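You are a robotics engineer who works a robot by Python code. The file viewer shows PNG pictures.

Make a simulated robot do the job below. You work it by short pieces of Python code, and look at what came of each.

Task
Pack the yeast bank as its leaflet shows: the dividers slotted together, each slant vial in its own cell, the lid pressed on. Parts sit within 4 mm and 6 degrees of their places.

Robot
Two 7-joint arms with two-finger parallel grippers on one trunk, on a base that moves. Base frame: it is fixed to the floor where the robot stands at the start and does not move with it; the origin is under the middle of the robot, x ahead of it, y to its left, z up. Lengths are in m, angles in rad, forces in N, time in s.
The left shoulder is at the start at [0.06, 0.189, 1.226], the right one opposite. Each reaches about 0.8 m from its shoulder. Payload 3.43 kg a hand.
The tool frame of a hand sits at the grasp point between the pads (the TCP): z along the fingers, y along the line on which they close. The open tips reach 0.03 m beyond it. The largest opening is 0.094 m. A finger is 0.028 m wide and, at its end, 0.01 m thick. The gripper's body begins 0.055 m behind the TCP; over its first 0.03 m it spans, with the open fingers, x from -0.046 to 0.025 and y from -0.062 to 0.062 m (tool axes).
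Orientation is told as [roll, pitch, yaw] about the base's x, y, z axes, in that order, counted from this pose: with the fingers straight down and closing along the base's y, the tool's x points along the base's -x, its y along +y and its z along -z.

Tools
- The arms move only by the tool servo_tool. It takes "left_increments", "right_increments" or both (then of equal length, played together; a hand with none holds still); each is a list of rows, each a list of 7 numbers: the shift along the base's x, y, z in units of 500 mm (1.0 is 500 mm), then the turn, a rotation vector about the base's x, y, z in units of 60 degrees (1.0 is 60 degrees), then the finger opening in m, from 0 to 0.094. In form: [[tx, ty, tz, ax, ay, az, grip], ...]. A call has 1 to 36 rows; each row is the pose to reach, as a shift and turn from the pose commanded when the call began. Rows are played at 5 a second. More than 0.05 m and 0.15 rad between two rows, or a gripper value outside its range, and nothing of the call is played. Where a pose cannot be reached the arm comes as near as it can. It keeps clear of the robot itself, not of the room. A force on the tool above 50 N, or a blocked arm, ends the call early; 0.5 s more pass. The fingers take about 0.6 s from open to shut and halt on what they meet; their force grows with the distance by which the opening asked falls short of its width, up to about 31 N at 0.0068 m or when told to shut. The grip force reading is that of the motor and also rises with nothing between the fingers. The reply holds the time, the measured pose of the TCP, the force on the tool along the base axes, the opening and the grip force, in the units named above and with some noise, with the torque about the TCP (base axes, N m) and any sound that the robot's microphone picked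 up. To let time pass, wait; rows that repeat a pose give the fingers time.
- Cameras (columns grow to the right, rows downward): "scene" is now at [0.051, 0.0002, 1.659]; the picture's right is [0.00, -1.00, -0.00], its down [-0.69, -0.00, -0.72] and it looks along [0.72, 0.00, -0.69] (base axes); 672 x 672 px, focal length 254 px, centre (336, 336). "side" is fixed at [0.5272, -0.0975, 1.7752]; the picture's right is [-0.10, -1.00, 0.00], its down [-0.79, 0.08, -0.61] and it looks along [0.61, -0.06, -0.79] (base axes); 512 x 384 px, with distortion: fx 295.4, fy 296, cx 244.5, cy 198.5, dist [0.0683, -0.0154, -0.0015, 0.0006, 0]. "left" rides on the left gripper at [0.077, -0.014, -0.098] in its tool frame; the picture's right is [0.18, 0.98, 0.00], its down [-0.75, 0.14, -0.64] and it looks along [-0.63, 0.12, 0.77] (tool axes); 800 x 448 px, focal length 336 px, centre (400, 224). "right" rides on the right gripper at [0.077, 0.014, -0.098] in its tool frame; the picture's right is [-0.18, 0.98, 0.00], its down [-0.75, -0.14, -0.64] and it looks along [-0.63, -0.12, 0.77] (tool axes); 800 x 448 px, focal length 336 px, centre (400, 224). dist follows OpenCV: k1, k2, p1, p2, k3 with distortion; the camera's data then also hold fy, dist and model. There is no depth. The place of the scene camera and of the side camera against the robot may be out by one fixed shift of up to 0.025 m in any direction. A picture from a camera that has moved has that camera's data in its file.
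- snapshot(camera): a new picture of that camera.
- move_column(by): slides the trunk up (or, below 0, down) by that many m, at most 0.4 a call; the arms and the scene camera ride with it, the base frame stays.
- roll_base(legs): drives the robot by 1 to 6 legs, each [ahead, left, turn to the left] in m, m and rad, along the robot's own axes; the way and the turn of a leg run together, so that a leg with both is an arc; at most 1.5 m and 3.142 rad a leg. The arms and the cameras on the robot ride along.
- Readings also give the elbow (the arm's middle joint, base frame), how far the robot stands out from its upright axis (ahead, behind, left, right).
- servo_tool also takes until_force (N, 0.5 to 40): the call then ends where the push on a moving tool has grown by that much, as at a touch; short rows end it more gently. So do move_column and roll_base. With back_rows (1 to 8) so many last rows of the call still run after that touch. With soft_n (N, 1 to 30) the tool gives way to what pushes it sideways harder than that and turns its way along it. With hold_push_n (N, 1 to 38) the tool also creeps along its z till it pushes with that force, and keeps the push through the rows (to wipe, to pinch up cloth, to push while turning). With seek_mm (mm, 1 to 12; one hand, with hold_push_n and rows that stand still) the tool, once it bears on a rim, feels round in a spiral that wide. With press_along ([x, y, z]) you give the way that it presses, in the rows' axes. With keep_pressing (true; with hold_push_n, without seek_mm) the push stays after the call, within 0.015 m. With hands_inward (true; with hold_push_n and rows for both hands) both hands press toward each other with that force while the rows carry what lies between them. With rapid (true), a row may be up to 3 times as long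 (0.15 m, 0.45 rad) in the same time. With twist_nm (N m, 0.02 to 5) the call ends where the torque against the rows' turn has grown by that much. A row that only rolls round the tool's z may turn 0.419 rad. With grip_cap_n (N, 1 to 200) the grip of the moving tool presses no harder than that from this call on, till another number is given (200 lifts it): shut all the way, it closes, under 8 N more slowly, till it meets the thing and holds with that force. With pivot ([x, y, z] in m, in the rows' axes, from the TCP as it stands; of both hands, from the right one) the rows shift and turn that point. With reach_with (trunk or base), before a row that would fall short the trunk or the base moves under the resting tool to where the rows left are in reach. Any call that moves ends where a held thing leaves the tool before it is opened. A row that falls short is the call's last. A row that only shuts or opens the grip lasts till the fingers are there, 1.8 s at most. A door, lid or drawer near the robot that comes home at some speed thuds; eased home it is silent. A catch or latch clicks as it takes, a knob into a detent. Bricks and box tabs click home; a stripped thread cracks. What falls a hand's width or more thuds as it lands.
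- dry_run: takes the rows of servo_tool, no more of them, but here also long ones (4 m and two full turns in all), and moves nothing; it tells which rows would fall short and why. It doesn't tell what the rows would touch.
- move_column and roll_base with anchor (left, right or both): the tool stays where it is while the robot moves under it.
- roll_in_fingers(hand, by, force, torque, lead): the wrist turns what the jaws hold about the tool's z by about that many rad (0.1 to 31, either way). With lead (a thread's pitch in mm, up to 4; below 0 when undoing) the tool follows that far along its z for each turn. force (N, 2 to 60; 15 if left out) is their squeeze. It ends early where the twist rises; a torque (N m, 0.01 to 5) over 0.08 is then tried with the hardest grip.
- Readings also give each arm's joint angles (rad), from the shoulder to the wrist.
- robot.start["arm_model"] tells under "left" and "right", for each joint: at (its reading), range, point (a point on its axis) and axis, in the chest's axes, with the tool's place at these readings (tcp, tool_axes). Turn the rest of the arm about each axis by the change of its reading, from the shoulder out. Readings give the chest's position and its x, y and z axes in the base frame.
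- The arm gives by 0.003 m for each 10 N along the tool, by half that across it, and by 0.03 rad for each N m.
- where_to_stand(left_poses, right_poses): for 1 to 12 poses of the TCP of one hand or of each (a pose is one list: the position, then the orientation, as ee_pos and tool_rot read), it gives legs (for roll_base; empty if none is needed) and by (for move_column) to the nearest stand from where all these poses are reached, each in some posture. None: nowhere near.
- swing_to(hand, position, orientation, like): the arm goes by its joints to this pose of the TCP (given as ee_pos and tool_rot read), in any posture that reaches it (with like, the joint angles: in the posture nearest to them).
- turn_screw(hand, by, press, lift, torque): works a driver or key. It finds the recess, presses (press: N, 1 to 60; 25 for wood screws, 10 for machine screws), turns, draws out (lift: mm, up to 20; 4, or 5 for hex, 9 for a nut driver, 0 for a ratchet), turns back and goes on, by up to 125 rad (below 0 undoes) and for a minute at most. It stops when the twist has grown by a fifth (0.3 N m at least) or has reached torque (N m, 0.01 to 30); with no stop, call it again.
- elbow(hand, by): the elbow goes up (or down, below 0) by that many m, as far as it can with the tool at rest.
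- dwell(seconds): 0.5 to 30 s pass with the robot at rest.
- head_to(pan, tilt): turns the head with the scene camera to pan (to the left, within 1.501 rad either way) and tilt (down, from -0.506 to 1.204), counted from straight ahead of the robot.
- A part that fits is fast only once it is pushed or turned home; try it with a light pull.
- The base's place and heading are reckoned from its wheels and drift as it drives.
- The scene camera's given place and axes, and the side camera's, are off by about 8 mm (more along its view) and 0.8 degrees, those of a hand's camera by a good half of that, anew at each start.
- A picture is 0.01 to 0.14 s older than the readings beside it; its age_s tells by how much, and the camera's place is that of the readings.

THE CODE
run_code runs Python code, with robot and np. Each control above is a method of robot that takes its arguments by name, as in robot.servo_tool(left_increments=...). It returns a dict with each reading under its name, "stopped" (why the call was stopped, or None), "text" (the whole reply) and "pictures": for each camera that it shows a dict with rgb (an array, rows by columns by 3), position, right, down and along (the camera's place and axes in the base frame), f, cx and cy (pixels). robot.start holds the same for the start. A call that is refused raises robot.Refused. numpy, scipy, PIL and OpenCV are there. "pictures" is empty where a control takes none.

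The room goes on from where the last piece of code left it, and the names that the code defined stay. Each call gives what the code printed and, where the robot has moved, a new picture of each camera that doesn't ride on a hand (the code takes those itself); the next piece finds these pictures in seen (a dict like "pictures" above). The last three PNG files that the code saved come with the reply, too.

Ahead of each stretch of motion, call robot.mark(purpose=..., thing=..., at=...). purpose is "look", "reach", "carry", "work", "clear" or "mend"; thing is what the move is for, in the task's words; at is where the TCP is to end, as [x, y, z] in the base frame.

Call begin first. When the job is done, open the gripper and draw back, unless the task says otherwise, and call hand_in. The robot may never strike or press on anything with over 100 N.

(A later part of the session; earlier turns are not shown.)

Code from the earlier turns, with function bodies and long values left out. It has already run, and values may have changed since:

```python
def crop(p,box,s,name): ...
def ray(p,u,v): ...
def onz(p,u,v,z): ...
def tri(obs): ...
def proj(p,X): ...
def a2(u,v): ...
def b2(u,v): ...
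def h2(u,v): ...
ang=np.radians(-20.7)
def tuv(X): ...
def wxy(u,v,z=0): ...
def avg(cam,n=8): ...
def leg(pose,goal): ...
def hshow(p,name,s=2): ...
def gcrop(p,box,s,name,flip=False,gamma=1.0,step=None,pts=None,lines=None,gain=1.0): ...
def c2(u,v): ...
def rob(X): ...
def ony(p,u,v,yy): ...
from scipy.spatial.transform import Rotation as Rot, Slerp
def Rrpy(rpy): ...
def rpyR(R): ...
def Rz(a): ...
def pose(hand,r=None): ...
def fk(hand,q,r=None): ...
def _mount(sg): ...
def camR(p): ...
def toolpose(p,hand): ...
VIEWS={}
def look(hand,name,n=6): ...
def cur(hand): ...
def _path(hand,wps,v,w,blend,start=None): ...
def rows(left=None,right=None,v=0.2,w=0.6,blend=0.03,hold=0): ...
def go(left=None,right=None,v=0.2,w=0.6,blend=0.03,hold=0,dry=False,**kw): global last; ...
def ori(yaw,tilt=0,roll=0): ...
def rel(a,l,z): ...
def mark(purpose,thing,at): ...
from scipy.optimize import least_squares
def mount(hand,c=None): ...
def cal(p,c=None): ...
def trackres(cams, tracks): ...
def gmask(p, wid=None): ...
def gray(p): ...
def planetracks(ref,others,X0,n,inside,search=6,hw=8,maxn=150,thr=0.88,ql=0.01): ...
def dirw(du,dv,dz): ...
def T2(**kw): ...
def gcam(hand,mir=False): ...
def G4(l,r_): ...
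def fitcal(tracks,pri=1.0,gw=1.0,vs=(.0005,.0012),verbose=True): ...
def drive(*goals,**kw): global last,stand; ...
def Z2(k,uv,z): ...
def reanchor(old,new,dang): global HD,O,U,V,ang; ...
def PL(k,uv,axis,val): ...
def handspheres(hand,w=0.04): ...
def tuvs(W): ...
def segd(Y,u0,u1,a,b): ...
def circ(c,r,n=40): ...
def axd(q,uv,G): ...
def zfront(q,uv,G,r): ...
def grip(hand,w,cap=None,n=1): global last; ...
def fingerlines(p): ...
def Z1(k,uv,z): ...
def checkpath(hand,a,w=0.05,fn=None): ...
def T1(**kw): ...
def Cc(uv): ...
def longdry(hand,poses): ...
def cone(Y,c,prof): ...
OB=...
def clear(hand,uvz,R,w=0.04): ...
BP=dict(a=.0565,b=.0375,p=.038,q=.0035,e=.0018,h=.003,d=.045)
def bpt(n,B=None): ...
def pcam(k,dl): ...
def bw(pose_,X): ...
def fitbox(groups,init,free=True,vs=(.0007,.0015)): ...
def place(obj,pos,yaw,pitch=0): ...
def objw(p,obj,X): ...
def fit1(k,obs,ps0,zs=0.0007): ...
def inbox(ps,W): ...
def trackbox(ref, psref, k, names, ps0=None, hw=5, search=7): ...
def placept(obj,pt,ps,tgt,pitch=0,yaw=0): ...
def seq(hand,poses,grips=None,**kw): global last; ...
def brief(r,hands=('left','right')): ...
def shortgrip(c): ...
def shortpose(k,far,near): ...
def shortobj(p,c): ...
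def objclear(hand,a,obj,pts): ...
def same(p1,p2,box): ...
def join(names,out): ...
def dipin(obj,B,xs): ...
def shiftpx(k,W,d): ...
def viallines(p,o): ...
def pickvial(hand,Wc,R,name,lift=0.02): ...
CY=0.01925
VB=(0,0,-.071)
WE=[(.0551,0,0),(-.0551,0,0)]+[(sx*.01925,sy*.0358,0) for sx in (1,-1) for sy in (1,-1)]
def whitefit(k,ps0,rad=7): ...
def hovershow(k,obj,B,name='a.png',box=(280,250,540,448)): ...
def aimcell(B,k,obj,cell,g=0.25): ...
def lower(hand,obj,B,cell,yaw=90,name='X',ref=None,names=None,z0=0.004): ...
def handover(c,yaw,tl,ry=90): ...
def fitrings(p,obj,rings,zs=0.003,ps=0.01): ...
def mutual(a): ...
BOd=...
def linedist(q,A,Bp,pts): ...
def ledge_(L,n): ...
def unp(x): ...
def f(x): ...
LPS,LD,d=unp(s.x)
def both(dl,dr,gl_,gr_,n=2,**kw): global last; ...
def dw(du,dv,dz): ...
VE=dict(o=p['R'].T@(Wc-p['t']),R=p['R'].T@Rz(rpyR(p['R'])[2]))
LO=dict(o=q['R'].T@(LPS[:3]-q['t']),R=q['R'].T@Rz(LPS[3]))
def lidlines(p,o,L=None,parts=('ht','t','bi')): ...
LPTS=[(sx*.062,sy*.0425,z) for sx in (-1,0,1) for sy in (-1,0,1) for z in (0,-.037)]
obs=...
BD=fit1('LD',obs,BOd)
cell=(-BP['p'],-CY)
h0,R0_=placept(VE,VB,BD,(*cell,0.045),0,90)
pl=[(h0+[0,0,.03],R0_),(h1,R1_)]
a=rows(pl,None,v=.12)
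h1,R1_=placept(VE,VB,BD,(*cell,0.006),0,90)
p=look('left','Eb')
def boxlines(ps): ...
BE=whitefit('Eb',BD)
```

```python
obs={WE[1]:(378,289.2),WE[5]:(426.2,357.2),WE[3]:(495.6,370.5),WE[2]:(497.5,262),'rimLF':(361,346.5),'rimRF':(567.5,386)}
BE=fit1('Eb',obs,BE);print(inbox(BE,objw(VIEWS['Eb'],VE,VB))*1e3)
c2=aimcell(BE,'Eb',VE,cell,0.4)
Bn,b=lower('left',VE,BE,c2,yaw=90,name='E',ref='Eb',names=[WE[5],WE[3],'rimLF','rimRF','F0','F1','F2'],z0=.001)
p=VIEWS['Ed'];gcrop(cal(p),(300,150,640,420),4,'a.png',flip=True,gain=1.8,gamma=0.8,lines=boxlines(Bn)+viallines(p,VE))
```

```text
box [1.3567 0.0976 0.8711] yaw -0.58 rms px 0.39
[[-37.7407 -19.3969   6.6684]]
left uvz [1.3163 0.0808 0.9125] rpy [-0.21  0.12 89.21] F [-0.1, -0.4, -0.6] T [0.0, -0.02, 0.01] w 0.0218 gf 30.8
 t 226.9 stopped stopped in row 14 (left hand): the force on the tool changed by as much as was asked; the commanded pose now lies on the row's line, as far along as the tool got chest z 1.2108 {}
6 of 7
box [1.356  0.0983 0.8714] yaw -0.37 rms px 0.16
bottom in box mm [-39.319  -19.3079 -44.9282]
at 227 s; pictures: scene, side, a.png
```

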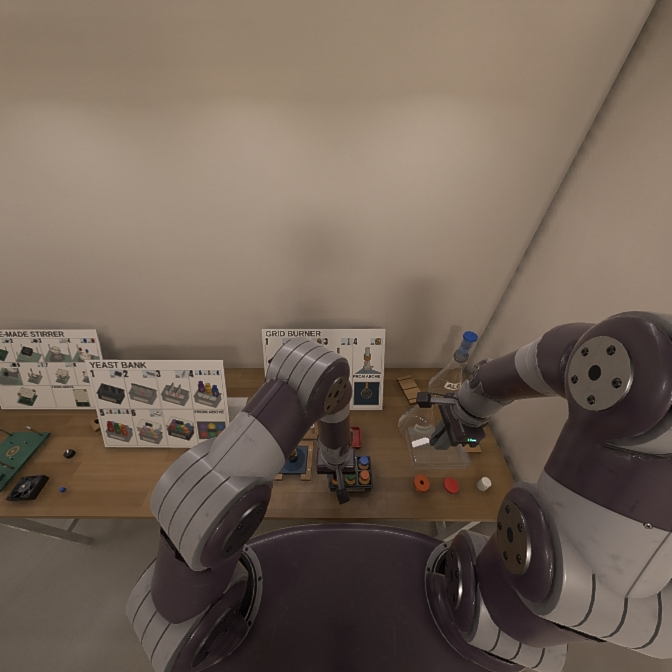

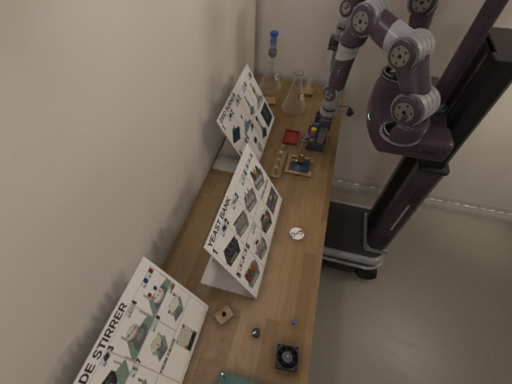

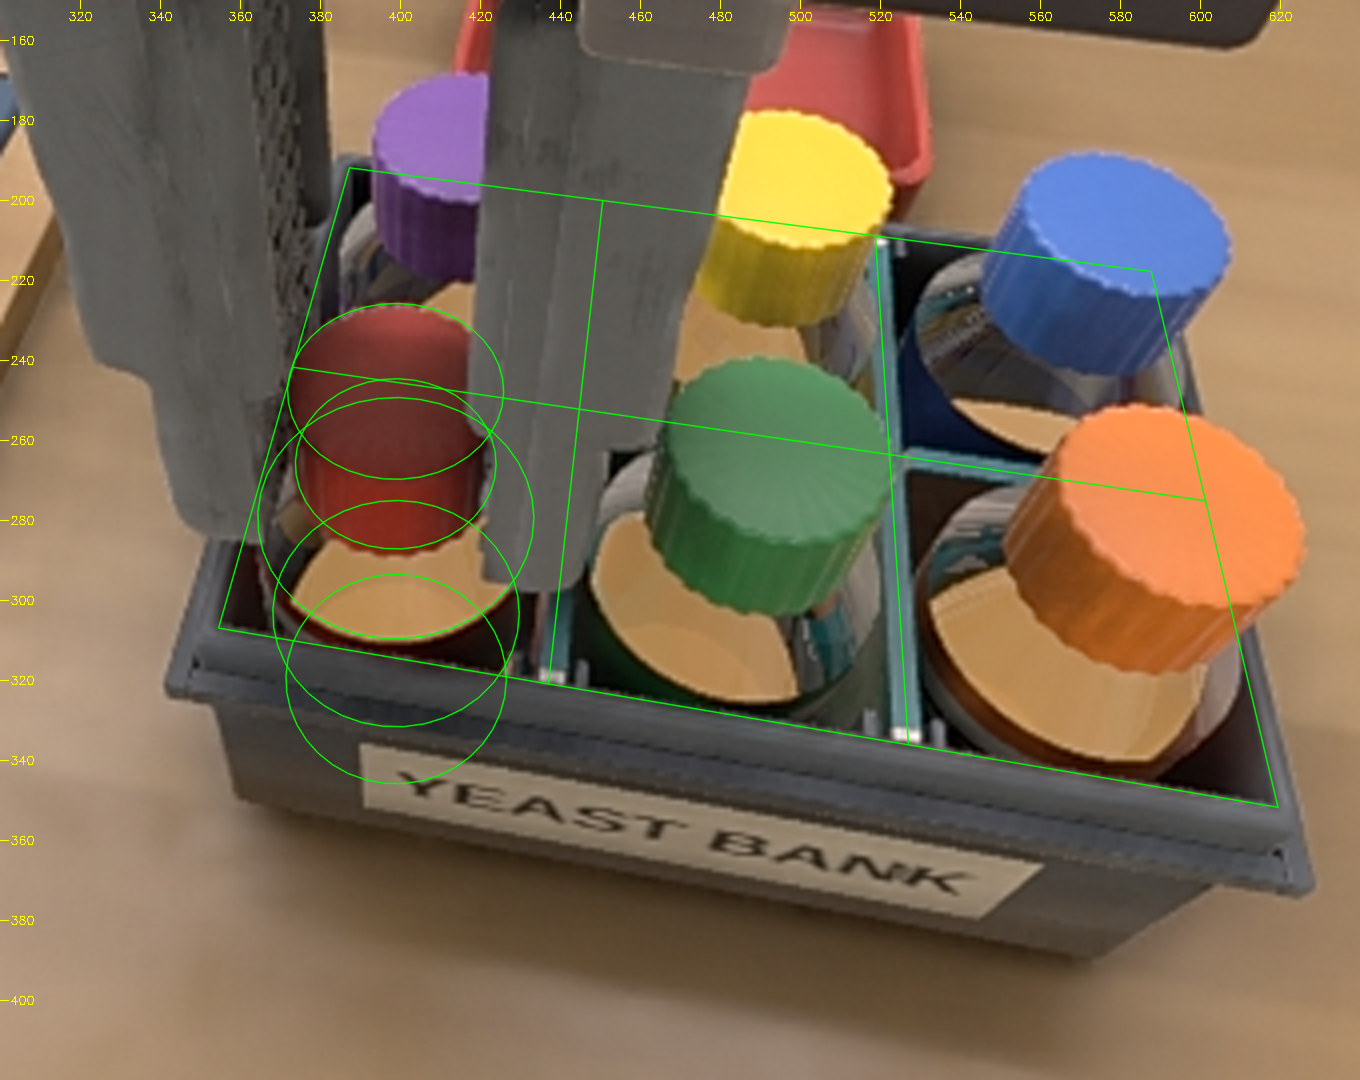

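```python
BF=(BE+Bn)/2
OB['burner']=((1.18,0.142),OB['burner'][1])
LB_=(0,0,-LD['H'])
hR,RR=placept(LO,LB_,BF,(0,0,0.006),0,0);print(tuv(hR),np.degrees(rpyR(RR)-[0,0,ang]))
def sph(h,t,R,w):
    S_=handspheres(h,w);return np.c_[t+S_[:,:3]@R.T,S_[:,3]]
def sd(A,B): return (np.linalg.norm(A[:,None,:3]-B[None,:,:3],axis=2)-A[:,None,3]-B[None,:,3]).min()
SR=np.vstack([sph('right',hR+[0,0,dz],RR,.03) for dz in (-.015,0,.03,.06,.09)])
cs=bw(BF,[(-.062,.042,-.008),(-.062,-.042,-.008),(.062,-.042,-.008),(.062,.042,.03)])
for uvz,yaw,tilt in [((1.21,.06,1.0),90,0),((1.20,.04,.98),65,15),((1.19,.04,.97),70,15),((1.19,.035,.96),65,20),((1.20,.05,.97),75,10),((1.18,.03,.97),60,20),((1.18,.05,1.0),70,10)]:
    t=wxy(*uvz);R=ori(yaw,tilt);q=dict(VIEWS['Ed']);q['t']=t;q['R']=R
    print(uvz,yaw,tilt,'burner',clear('left',uvz,R,.027)['burner'],'right',round(sd(sph('left',t,R,.027),SR),3),([800,448]-proj(cal(q),cs)).round(0).tolist())
    tl,Rl=cur('left');go(left=[(tl+[0,0,.05],Rl),(t,R)],dry=True)
```

```text
[1.3606 0.0981 0.9489] [ 0.1595  8.1732 -0.4244]
(1.21, 0.06, 1.0) 90 0 burner 0.05 right 0.017 [[519.0, 270.0], [523.0, 376.0], [728.0, 416.0], [718.0, 269.0]]
7 rows every row is in reach
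(1.2, 0.04, 0.98) 65 15 burner 0.055 right 0.058 [[467.0, 253.0], [517.0, 331.0], [658.0, 302.0], [600.0, 204.0]]
8 rows left hand would fall short: row 5, 6, 7, 8 (row 5: the arm would meet the robot's body; short by 0.009 m and 0.035 rad; the last pose is in reach with the trunk moved by -0.1 m; with reach_with the robot looks for a place from which the rows are in reach)
(1.19, 0.04, 0.97) 70 15 burner 0.056 right 0.065 [[493.0, 249.0], [542.0, 329.0], [700.0, 311.0], [639.0, 204.0]]
7 rows left hand would fall short: row 5, 6, 7 (row 5: the arm would meet the robot's body; short by 0.033 m and 0.105 rad; the last pose is in reach with the trunk moved by -0.1 m; with reach_with the robot looks for a place from which the rows are in reach)
(1.19, 0.035, 0.96) 65 20 burner 0.057 right 0.077 [[477.0, 247.0], [533.0, 318.0], [675.0, 295.0], [609.0, 200.0]]
8 rows left hand would fall short: row 5, 6, 7, 8 (row 5: the arm would meet the robot's body; short by 0.023 m and 0.105 rad; the last pose is in reach with the trunk moved by 0.15 m; with reach_with the robot looks for a place from which the rows are in reach)
(1.2, 0.05, 0.97) 75 10 burner 0.049 right 0.045 [[502.0, 247.0], [542.0, 340.0], [723.0, 331.0], [669.0, 207.0]]
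7 rows left hand would fall short: row 5, 6, 7 (row 5: the arm would meet the robot's body; short by 0.007 m and 0.017 rad; the last pose is in reach with the trunk moved by -0.1 m; with reach_with the robot looks for a place from which the rows are in reach)
(1.18, 0.03, 0.97) 60 20 burner 0.062 right 0.088 [[468.0, 247.0], [526.0, 312.0], [647.0, 282.0], [585.0, 198.0]]
9 rows left hand would fall short: row 5, 6, 7, 8, 9 (row 5: the arm would meet the robot's body; short by 0.012 m and 0.052 rad; the last pose is in reach with the trunk moved by 0.2 m; with reach_with the robot looks for a place from which the rows are in reach)
(1.18, 0.05, 1.0) 70 10 burner 0.05 right 0.062 [[503.0, 263.0], [549.0, 349.0], [698.0, 327.0], [646.0, 220.0]]
7 rows left hand would fall short: row 5, 6, 7 (row 5: the arm would meet the robot's body; short by 0.006 m and 0.017 rad; the last pose is in reach with the trunk moved by -0.05 m; with reach_with the robot looks for a place from which the rows are in reach)
at 227 s; pictures: scene, side
```

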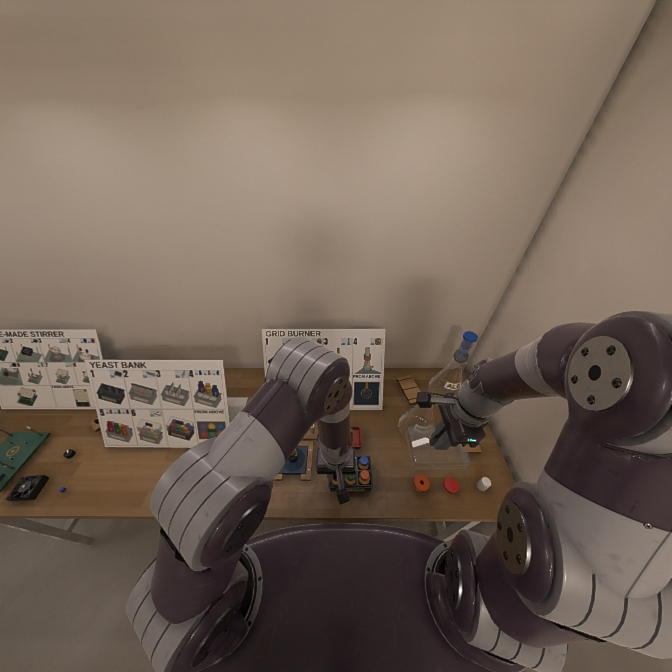

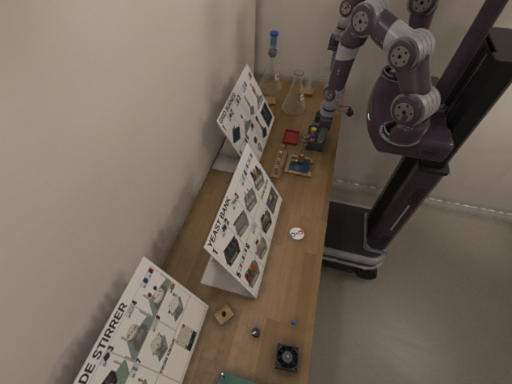

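```python
tr,Rr=cur('right');tl,Rl=cur('left')
for uvz,yaw,tilt in [((1.18,.06,1.02),75,0),((1.18,.06,1.0),70,0),((1.17,.06,1.0),70,5),((1.18,.06,.99),65,5),((1.17,.065,1.035),75,0)]:
    t=wxy(*uvz);R=ori(yaw,tilt);q=dict(VIEWS['Ed']);q['t']=t;q['R']=R
    pl=[(tl+[0,0,.07],Rl),(t,R)]
    print(uvz,yaw,tilt,'burner',checkpath('left',rows(pl),.027)['burner'],'right',round(sd(sph('left',t,R,.027),SR),3),([800,448]-proj(cal(q),cs)).round(0).tolist())
    go(left=pl,right=[(tr+dw(-.04,0,-.005),Rr),(hR+[0,0,.08],RR),(hR,RR)],dry=True)
```

```text
(1.18, 0.06, 1.02) 75 0 burner 0.041 right 0.045 [[518.0, 257.0], [550.0, 350.0], [707.0, 338.0], [674.0, 224.0]]
10 rows every row is in reach
(1.18, 0.06, 1.0) 70 0 burner 0.038 right 0.048 [[512.0, 236.0], [555.0, 326.0], [707.0, 302.0], [665.0, 190.0]]
10 rows every row is in reach
(1.17, 0.06, 1.0) 70 5 burner 0.037 right 0.06 [[520.0, 252.0], [568.0, 342.0], [719.0, 318.0], [669.0, 208.0]]
10 rows every row is in reach
(1.18, 0.06, 0.99) 65 5 burner 0.037 right 0.052 [[500.0, 239.0], [553.0, 324.0], [694.0, 290.0], [641.0, 185.0]]
10 rows every row is in reach
(1.17, 0.065, 1.035) 75 0 burner 0.037 right 0.051 [[525.0, 270.0], [558.0, 362.0], [710.0, 351.0], [677.0, 238.0]]
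10 rows every row is in reach
at 227 s; pictures: scene, side
```

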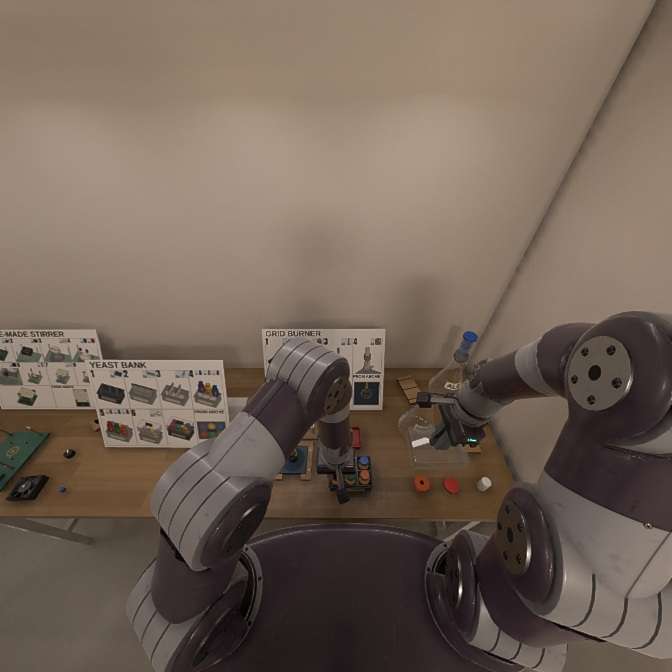

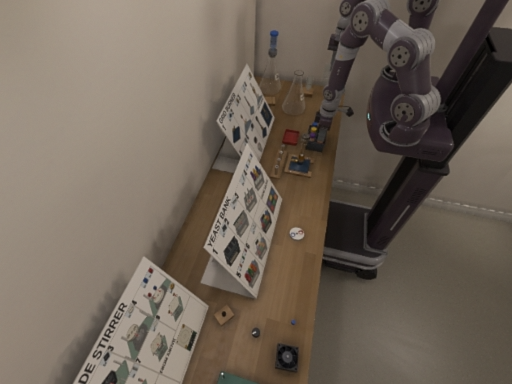

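```python
PK=wxy(1.175,.06,1.01);pl=[(tl+[0,0,.07],Rl),(PK,ori(72,2))]
go(left=pl,dry=True)
mark('clear','red slant vial',PK)
grip('left',0.027,n=2)
go(left=pl,v=0.14,blend=0.025)
p=look('left','LP');hshow(p,'a.png')
gcrop(cal(p),(490,210,730,370),6,'b.png',flip=True,gain=1.8,gamma=0.8)
```

```text
8 rows every row is in reach
left uvz [1.3169 0.0814 0.9128] rpy [-0.21  0.14 89.18] F [0.2, -0.4, 0.3] T [0.03, -0.04, 0.01] w 0.0265 gf 0.0
 t 227.7 stopped None chest z 1.2108 {'left_mean force': [0.06, -0.3, -0.28], 'right_mean force': [0.0, -0.18, -0.85]}
left uvz [1.1766 0.0584 1.0094] rpy [-0.24 -1.99 72.17] F [0.4, 0.7, 1.0] T [-0.03, 0.0, 0.0] w 0.0265 gf 0.0
 t 230.2 stopped None chest z 1.2117 {}
at 230 s; pictures: scene, side, a.png, b.png
```

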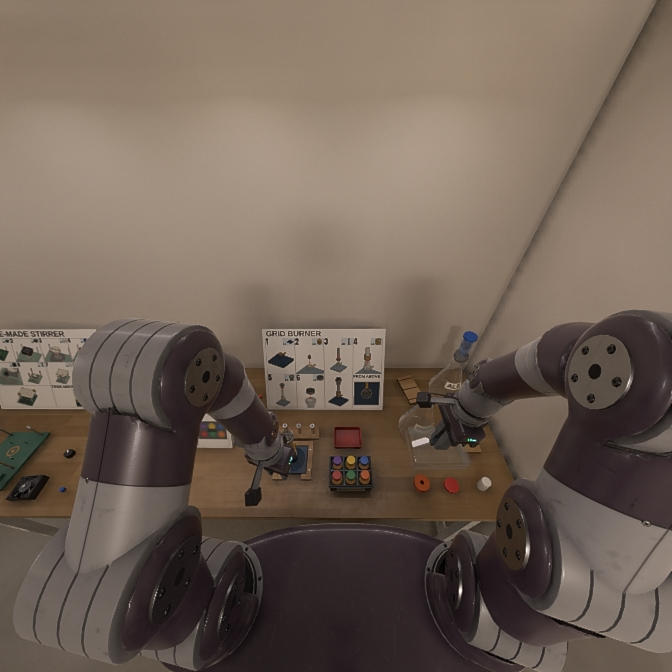

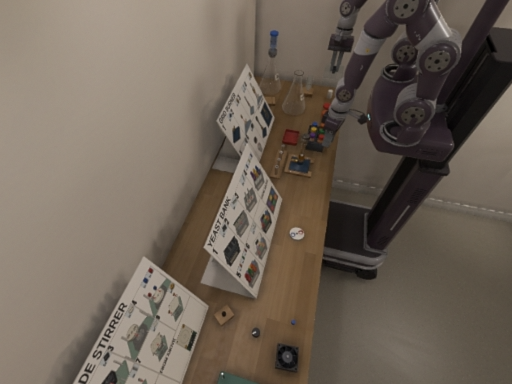

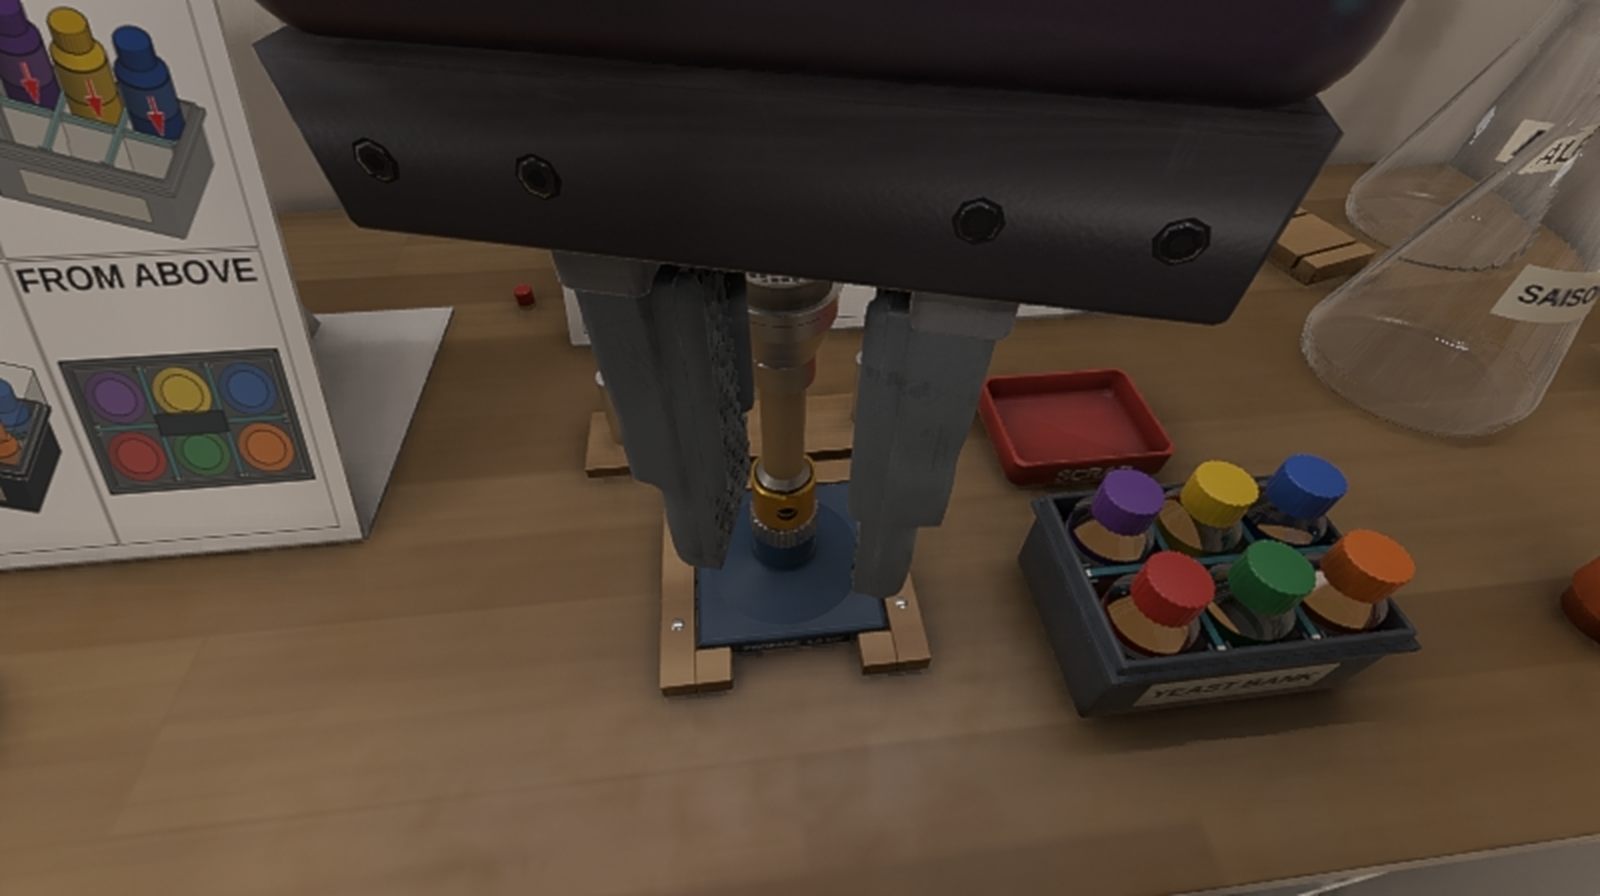

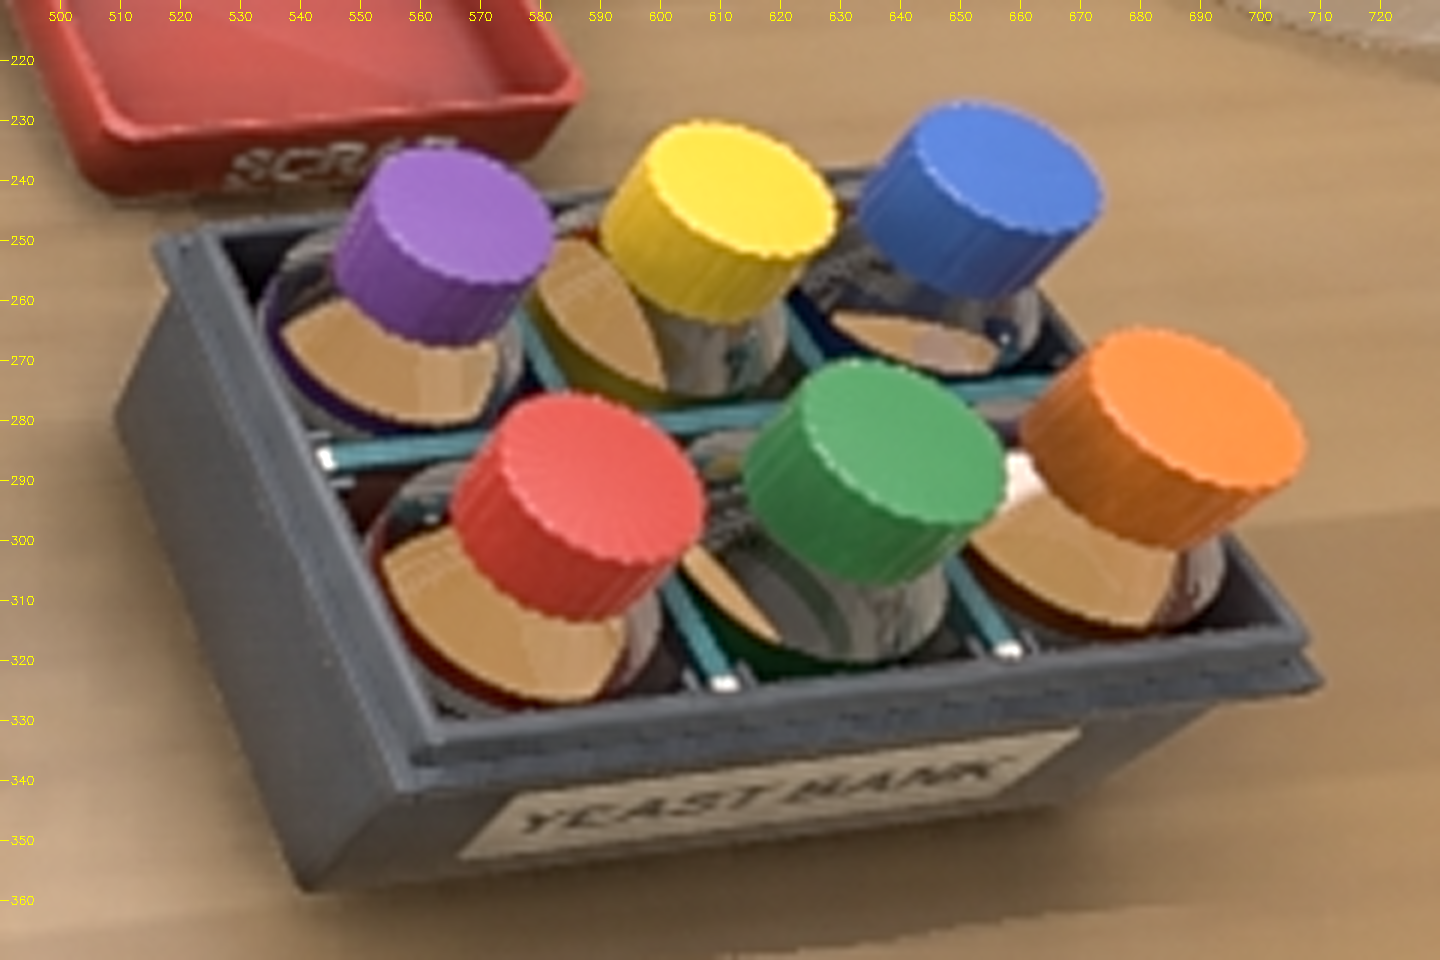

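```python
hR,RR=placept(LO,LB_,BF,(0,0,0.007),0,0);tr,Rr=cur('right')
pr=[(hR+[0,0,.065],RR),(hR,RR)]
a=rows(None,pr,v=.14,blend=.025);print(checkpath('right',a,.014),objclear('right',a,LO,LPTS))
r=go(right=pr,v=.14,blend=.025,dry=True)
if 'every row' in r['text']:
    mark('carry','lid',hR-[0,0,.008])
    go(right=pr,v=.14,blend=.025)
    q=look('right','Db',10);p=look('left','LQ',10)
    gcrop(cal(q),(290,170,550,448),4.5,'a.png',flip=True,gain=1.4)
    gcrop(cal(p),(500,190,760,370),6,'b.png',flip=True,gain=1.8,gamma=0.9)
```

```text
{'wall': 0.377, 'wall2': 0.22, 'l2': 0.343, 'l3': 0.226, 'saison': 0.123, 'ale': 0.281, 'burner': 0.098, 'tube': 0.224} {'saison': 0.091, 'ale': 0.272, 'burner': 0.097, 'tube': 0.156}
13 rows every row is in reach
right uvz [1.3621 0.0989 0.951 ] rpy [ 0.08  8.15 -0.75] F [0.1, -0.2, -0.8] T [-0.01, -0.01, -0.01] w 0.0132 gf 30.6
 t 233.6 stopped None chest z 1.2073 {}
at 234 s; pictures: scene, side, a.png, b.png
```

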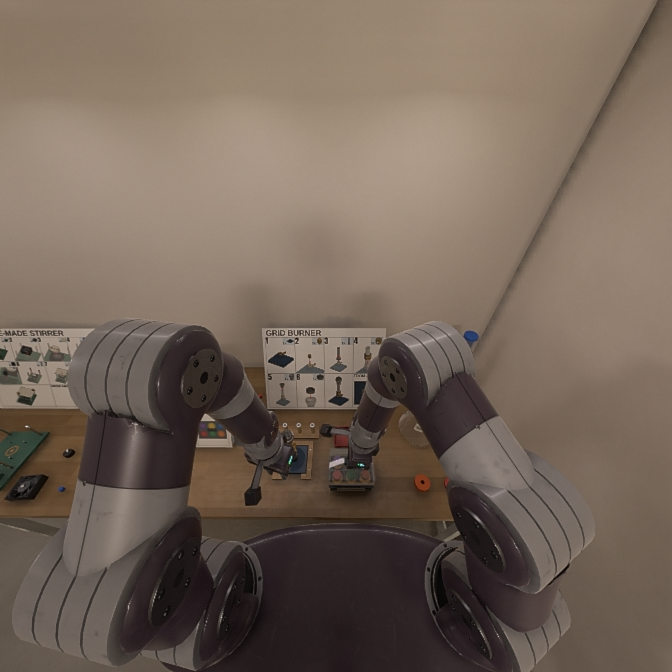

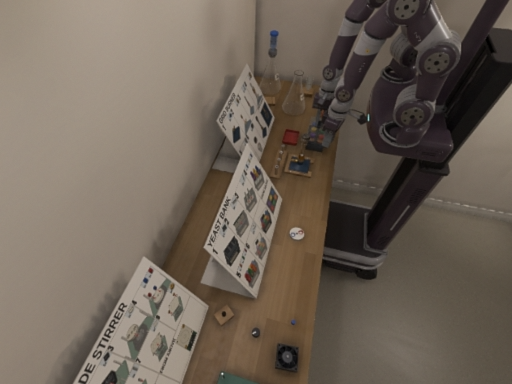

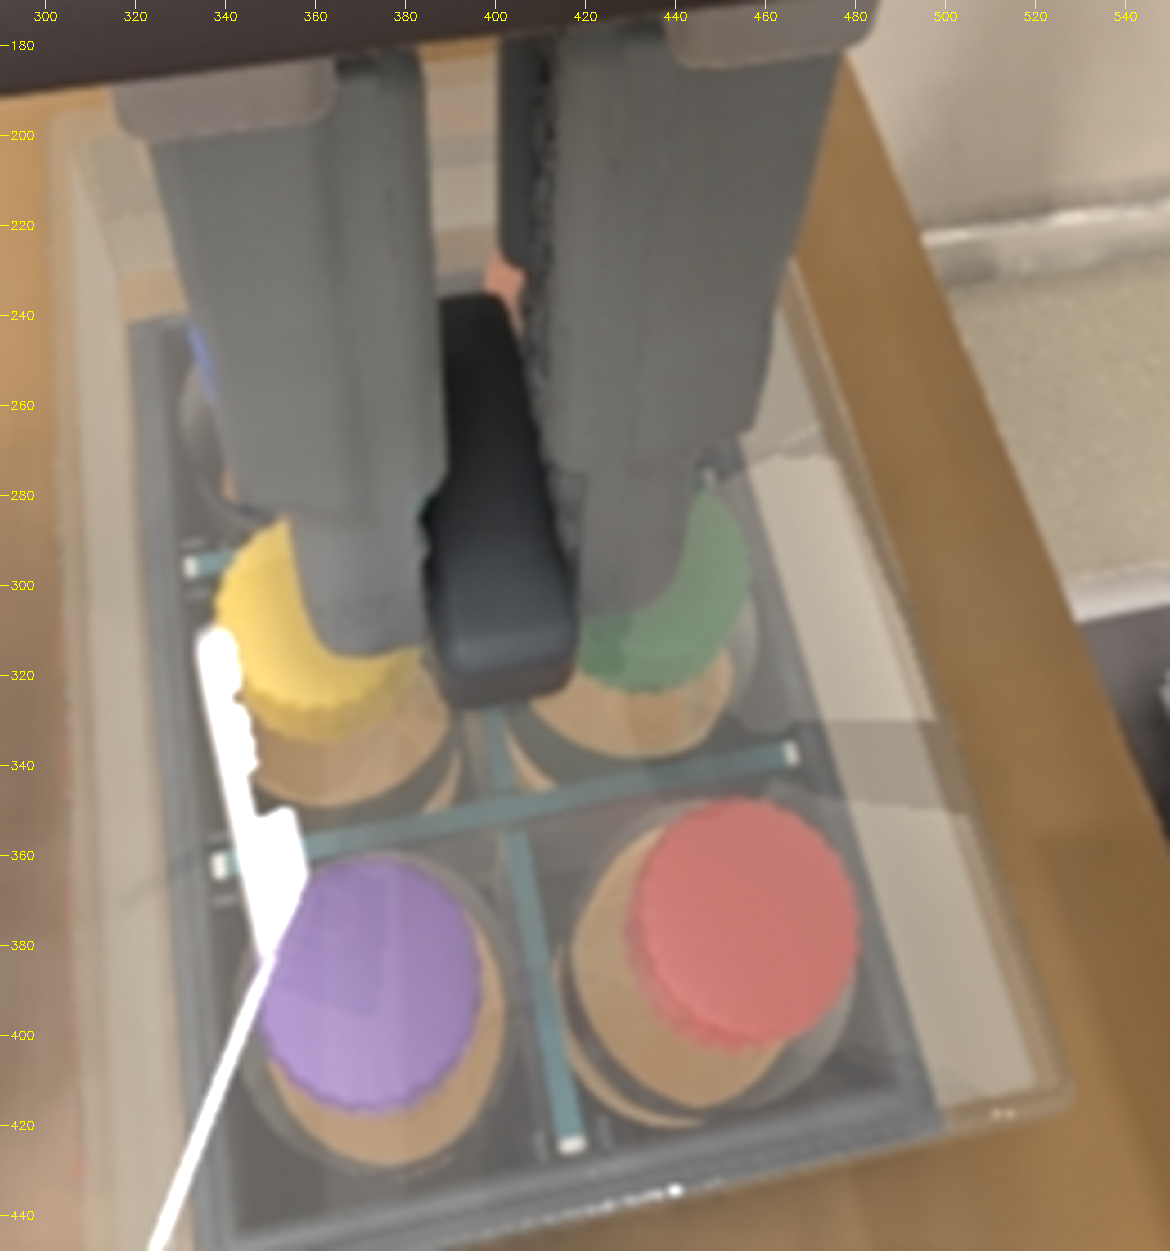

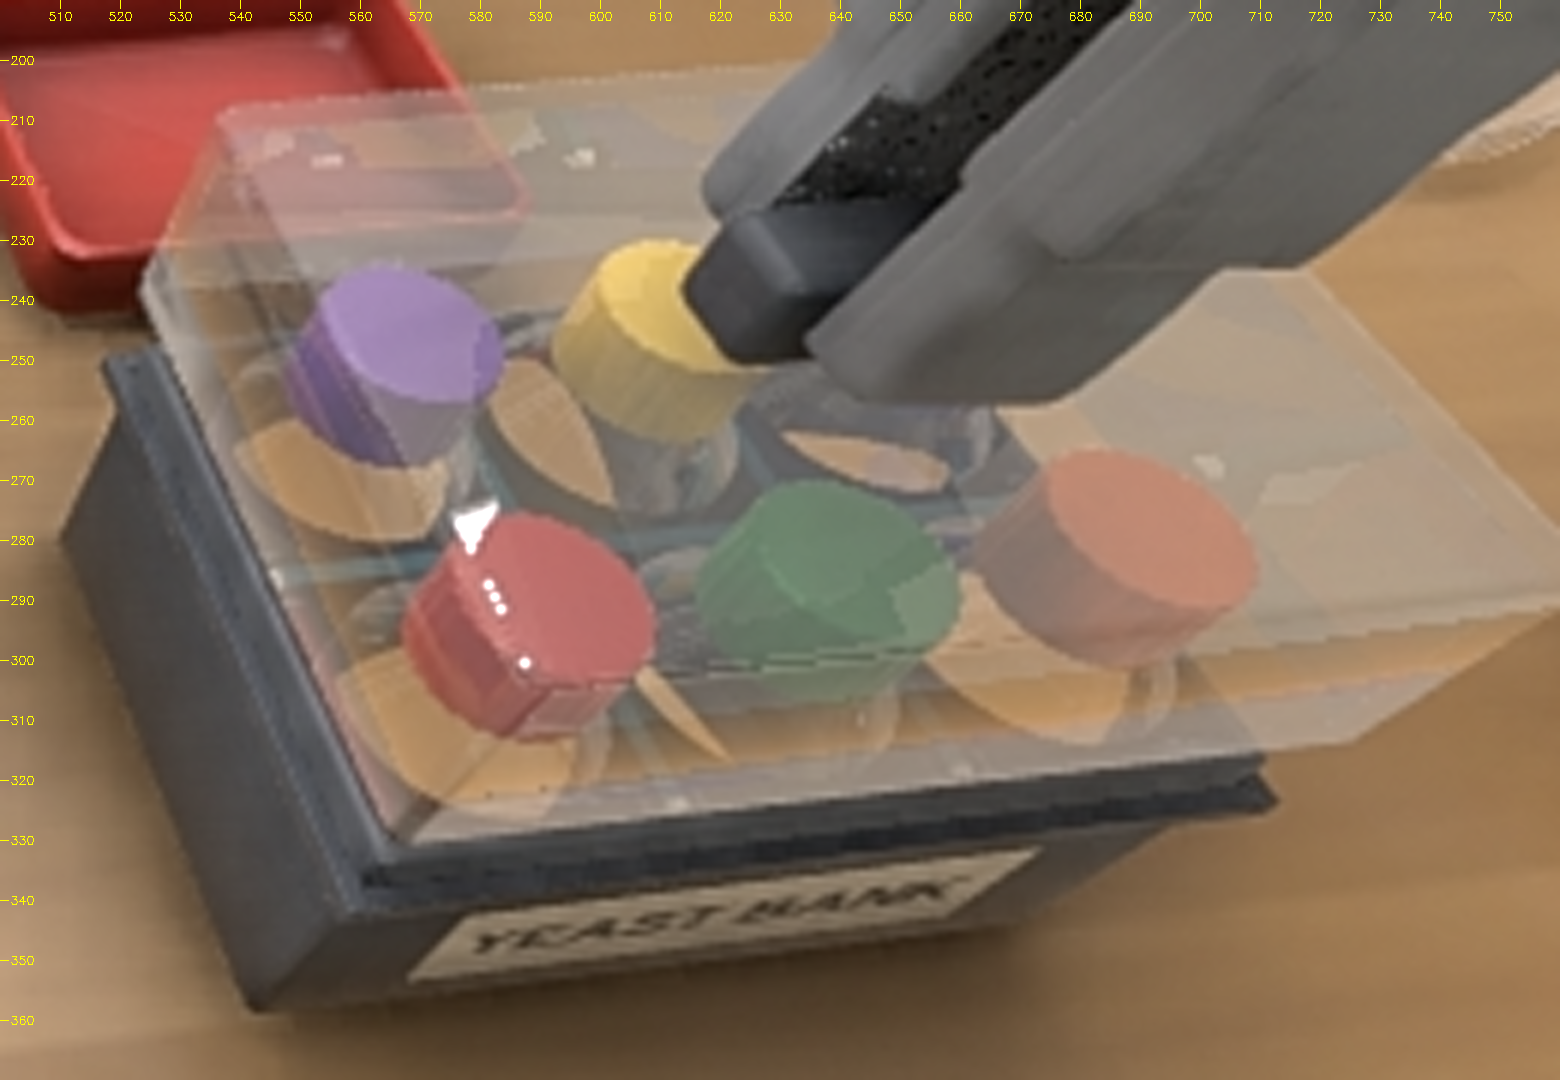

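```python
gcrop(cal(VIEWS['LQ']),(690,220,800,340),8,'a.png',flip=True,gain=1.8,gamma=1.2)
gcrop(cal(VIEWS['Db']),(430,380,540,448),12,'b.png',flip=True,gain=1.6,gamma=1.3)
BO_={'Db':{WE[2]:(332.3,295.8),WE[4]:(338.6,362.6),WE[5]:(465.7,337.4),WE[3]:(447.3,276.3),WE[1]:(417.1,424.2),'rimLB':(342.5,445),'rimLF':(489.5,411)}}
BR=fit1('Db',BO_['Db'],BF,zs=.003)
q=VIEWS['Db'];print('lid bottom in box',inbox(BR,objw(q,LO,LB_))*1e3,np.degrees(Rot.from_matrix(Rz(BR[3]).T@q['R']@LO['R']).as_rotvec()))
BLP=fit1('LP',{WE[1]:(544.2,286.3),WE[5]:(610.7,323.9),WE[3]:(658,318.3),'rimLB':(526.7,249.6),'rimLF':(563.5,329.7),'rimRF':(702.5,314.2)},BF,zs=.003)
BLQ=fit1('LQ',{WE[1]:(545.8,286.2),WE[5]:(613,323.8),WE[3]:(660.5,318),'rimLF':(565.5,329.7)},BLP,zs=.001)
```

```text
box [1.357  0.0981 0.8731] yaw -0.27 rms px 0.3
lid bottom in box [[0.8495 0.6073 6.2116]] [-0.0743 -0.0196 -0.5103]
box [1.3569 0.0978 0.8706] yaw -0.68 rms px 0.63
box [1.3571 0.0971 0.8712] yaw -0.83 rms px 0.53
at 234 s; pictures: a.png, b.png
```

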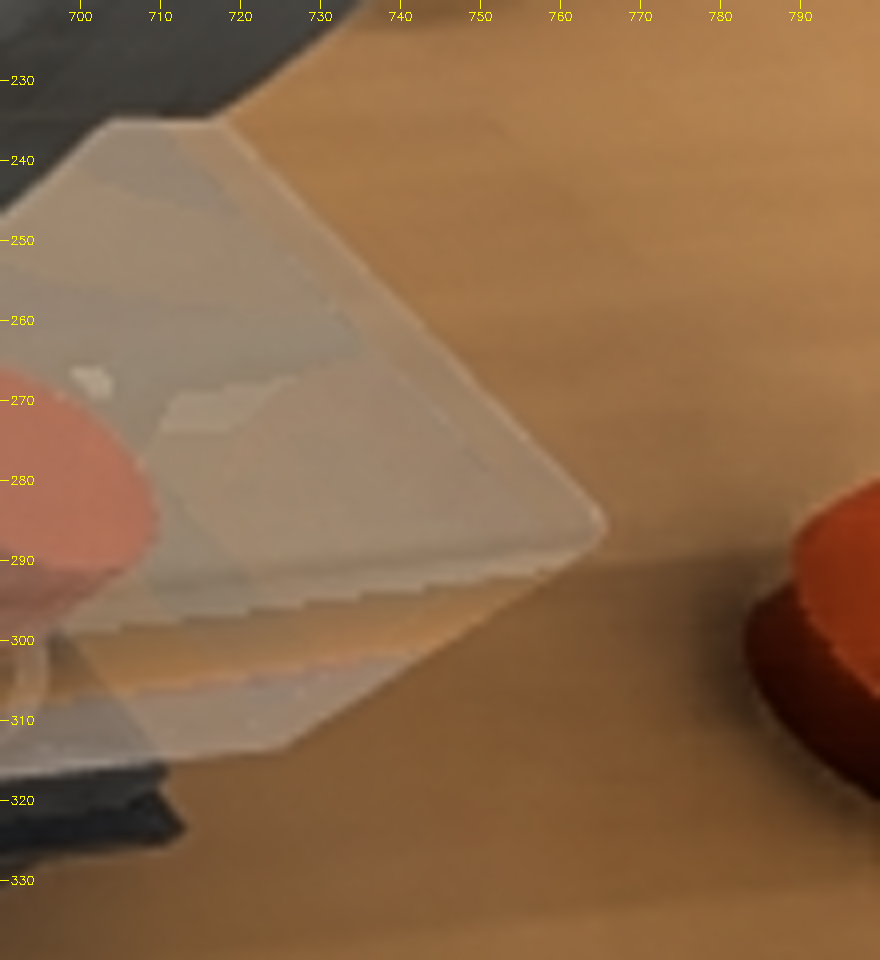

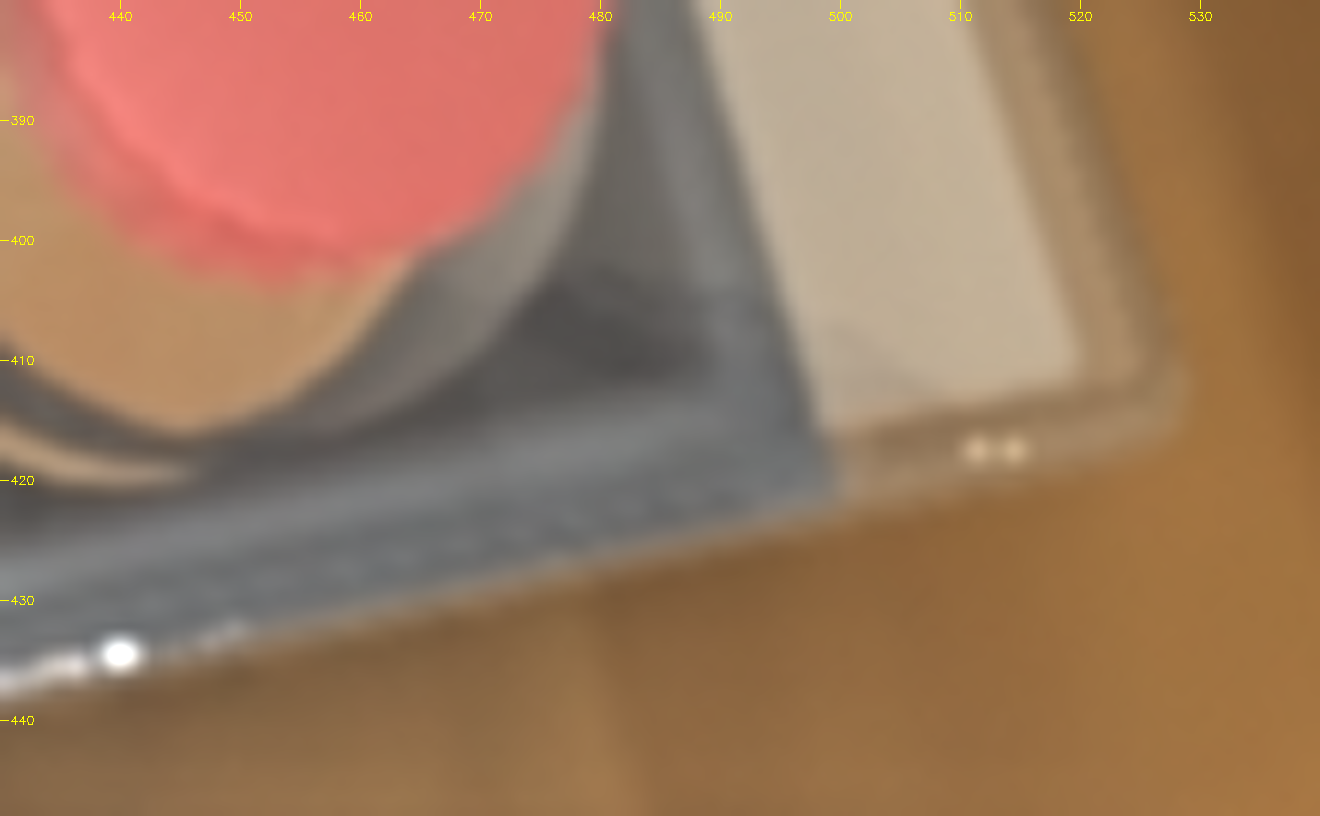

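```python
def campose(q,x,c):
    # small rigid change of the camera about the point c
    Rm=Rot.from_rotvec(x[3:6]).as_matrix();q=dict(q);q['position']=c+Rm@(q['position']-c)+x[:3]
    for n in('right','down','along'):q[n]=Rm@q[n]
    return q
BO_['LQ']={WE[1]:(545.8,286.2),WE[5]:(613,323.8),WE[3]:(660.5,318)}
LEDGE={'LQ':{(-1,1):(517.0,249.8),(-1,-1):(557.8,342.3),(1,-1):(713.3,323.6)},'Db':{(1,1):(318,242),(-1,-1):(500.3,421.8)}}
BOT={'LQ':{(-1,1):(509.6,280),(-1,-1):(541.8,359.2)}}
OL={'Db':{'t_B':[(300.8,200),(302,280),(306,380),(308,440)],'t_F':[(467,228),(500.5,331),(528.3,409)],'t_L':[(480,426.5),(515,419.5)],'t_R':[(305,195.3),(393,183)],'bi_R':[(325,231.5),(393,221.5)],'bi_B':[(316.5,235),(322,320),(331,440)],'bi_F':[(456,272),(475,332),(498.5,414)]},
'LQ':{'t_B':[(545,206.8),(625,200.5)],'t_R':[(720,236),(762,280)],'b_F':[(575,330),(650,321.8),(720,314)],'b_L':[(525,243),(545,287),(563,326)]}}
CN={'LQ':{(-1,1):(523,238),(-1,-1):(565.5,331),(1,-1):(725.3,313.6)}}
def lidpose(x): return bw(BR,x[:3])[0],Rz(BR[3])@Rot.from_rotvec(x[3:6]).as_matrix()   # bottom centre
def f(x):
    L=dict(LD);L.update(a=x[6],b=x[7],H=x[8],w=x[9]);la,lb,lz=x[10:13];ba,bb,bz=x[13:16];r=[]
    c,Rm=lidpose(x);tw=lambda X:c+(np.atleast_2d(X)+[0,0,L['H']])@Rm.T
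    for i,k in enumerate(('Db','LQ')):
        xc=x[16+6*i:22+6*i];q=campose(cal(VIEWS[k]),xc,BR[:3]);P=lambda X:[800,448]-proj(q,X)
        for n,uv in BO_[k].items(): r+=list((P(bw(BR,bpt(n) if isinstance(n,str) else np.array(n)))[0]-uv)/.4)
        for (sx,sy),uv in LEDGE[k].items(): r+=list((P(bw(BR,(sx*la,sy*lb,lz)))[0]-uv)/.5)
        for (sx,sy),uv in BOT.get(k,{}).items(): r+=list((P(bw(BR,(sx*ba,sy*bb,bz)))[0]-uv)/.6)
        for (sx,sy),uv in CN.get(k,{}).items(): r+=list((P(tw((sx*L['a'],sy*L['b'],-L['H'])))[0]-uv)/.5)
        for n,pts in OL[k].items(): r+=list(linedist(q,*tw(ledge_(L,n)),pts)/.7)
        r+=list(xc/np.r_[[.004]*3,[.004]*3])
    r+=[((la-BP['a'])-(lb-BP['b']))/.0003,(ba-BP['a']-.0023)/.0005,(bb-BP['b']-.0023)/.0005,(bz+.048)/.0015,((L['a']-BP['a'])-(L['b']-BP['b']))/.0003,(L['w']-.002)/.0005,(x[3]+.0013)/.008,(x[4])/.008]
    return np.array(r)
x0=np.r_[0,0,.006,0,0,0,LD['a'],LD['b'],LD['H'],.002,.061,.042,-.008,.059,.0395,-.048,np.zeros(12)]
s=least_squares(f,x0,x_scale=1e-3,loss='soft_l1');x=s.x;sg=np.sqrt(np.diag(np.linalg.inv(s.jac.T@s.jac)))
print('lid bottom in box mm',x[:3]*1e3,'+-',sg[:3]*1e3,'deg',np.degrees(x[3:6]),'+-',np.degrees(sg[3:6]));print('lid dims',x[6:10]*1e3,'ledge',x[10:13]*1e3,'bot',x[13:16]*1e3);print('cams',x[16:]*1e3);print(np.round(s.fun,1));XF=x.copy()
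```

```text
lid bottom in box mm [0.0997 1.099  8.5789] +- [0.2563 0.1669 0.493 ] deg [-0.214   0.0156 -0.5245] +- [0.2687 0.2898 0.1523]
lid dims [61.1539 42.072  38.0512  1.6912] ledge [62.044  42.5792 -6.2925] bot [ 58.5579  39.232  -49.7044]
cams [ 0.0008 -0.0389  0.0541  1.7043 -3.1158 -0.6451  2.4899  0.8348 -0.1076 -0.1685 -0.3242  0.7053]
[-0.2  0.2 -0.8  1.1 -0.8  0.7  0.1 -1.6  0.9  0.1  0.9 -0.7 -0.1  0.5  0.6 -0.6 -0.4 -0.1 -0.7  1.3  0.2  0.1 -0.7  1.7  0.1 -0.5  0.5  0.7  0.1 -0.2 -0.1
  0.6  0.1 -2.3  0.2 -1.4 -0.1  0.  -0.   0.   0.4 -0.8 -0.2  1.   0.6 -1.5 -0.6  0.3 -0.3 -0.1 -0.2  0.7  0.7  0.2  0.4 -0.  -1.9 -0.6 -0.1 -0.7  0.3 -0.1
 -0.2  0.3 -0.2  0.1  0.4 -0.6  0.2 -0.2 -0.1  0.1 -0.2  0.2  0.2  0.6  0.2 -0.  -0.  -0.1  0.2  0.2 -0.5 -0.4 -1.1 -1.1 -0.6 -0.3  0. ]
at 234 s; pictures: none, as the robot has not moved
```

```python
LD.update(a=XF[6],b=XF[7],H=XF[8],w=XF[9]);LB_=(0,0,-LD['H'])
q=VIEWS['Db'];xx=XF.copy();xx[3]*=0.6;xx[0]=.0002;c,Rm=lidpose(xx)
LO=dict(o=q['R'].T@(c+Rm@[0,0,LD['H']]-q['t']),R=q['R'].T@Rm);print(LO['o']*1e3)
NB=[WE[2],WE[4],WE[5],WE[1]]
def lidstate(name):
    global BR2
    q=look('right',name,8);B=whitefit(name,BR2);
    b=inbox(B,objw(q,LO,LB_))[0];rv=np.degrees(Rot.from_matrix(Rz(B[3]).T@q['R']@LO['R']).as_rotvec());print('lid bottom mm',b*1e3,'deg',rv);BR2=B.copy();BR2[2]=BR[2];return B,b
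BR2=BR.copy();B,b=lidstate('Db2')
seq('right',[placept(LO,LB_,B,(0,.0001,z)) for z in (.006,.0035,.0022)])
B,b=lidstate('Dc');p=look('left','LR',8)
gcrop(cal(VIEWS['Dc']),(290,170,550,448),4,'a.png',flip=True,gain=1.4)
gcrop(cal(p),(500,190,780,370),5.5,'b.png',flip=True,gain=1.8,gamma=0.9)
```

```text
[ 0.3729  0.2103 31.661 ]
white 1
Traceback (most recent call last):
  File "code103", line 9, in <module>
    BR2=BR.copy();B,b=lidstate('Db2')
                      ~~~~~~~~^^^^^^^
  File "code103", line 8, in lidstate
    b=inbox(B,objw(q,LO,LB_))[0];rv=np.degrees(Rot.from_matrix(Rz(B[3]).T@q['R']@LO['R']).as_rotvec());print('lid bottom mm',b*1e3,'deg',rv);BR2=B.copy();BR2[2]=BR[2];return B,b
      ~~~~~^^^^^^^^^^^^^^^^^^
  File "code43", line 6, in inbox
    def inbox(ps,W): return (np.atleast_2d(W)-ps[:3])@Rz(ps[3])
                                              ~~^^^^
TypeError: 'NoneType' object is not subscriptable
at 234 s; pictures: none, as the robot has not moved
```

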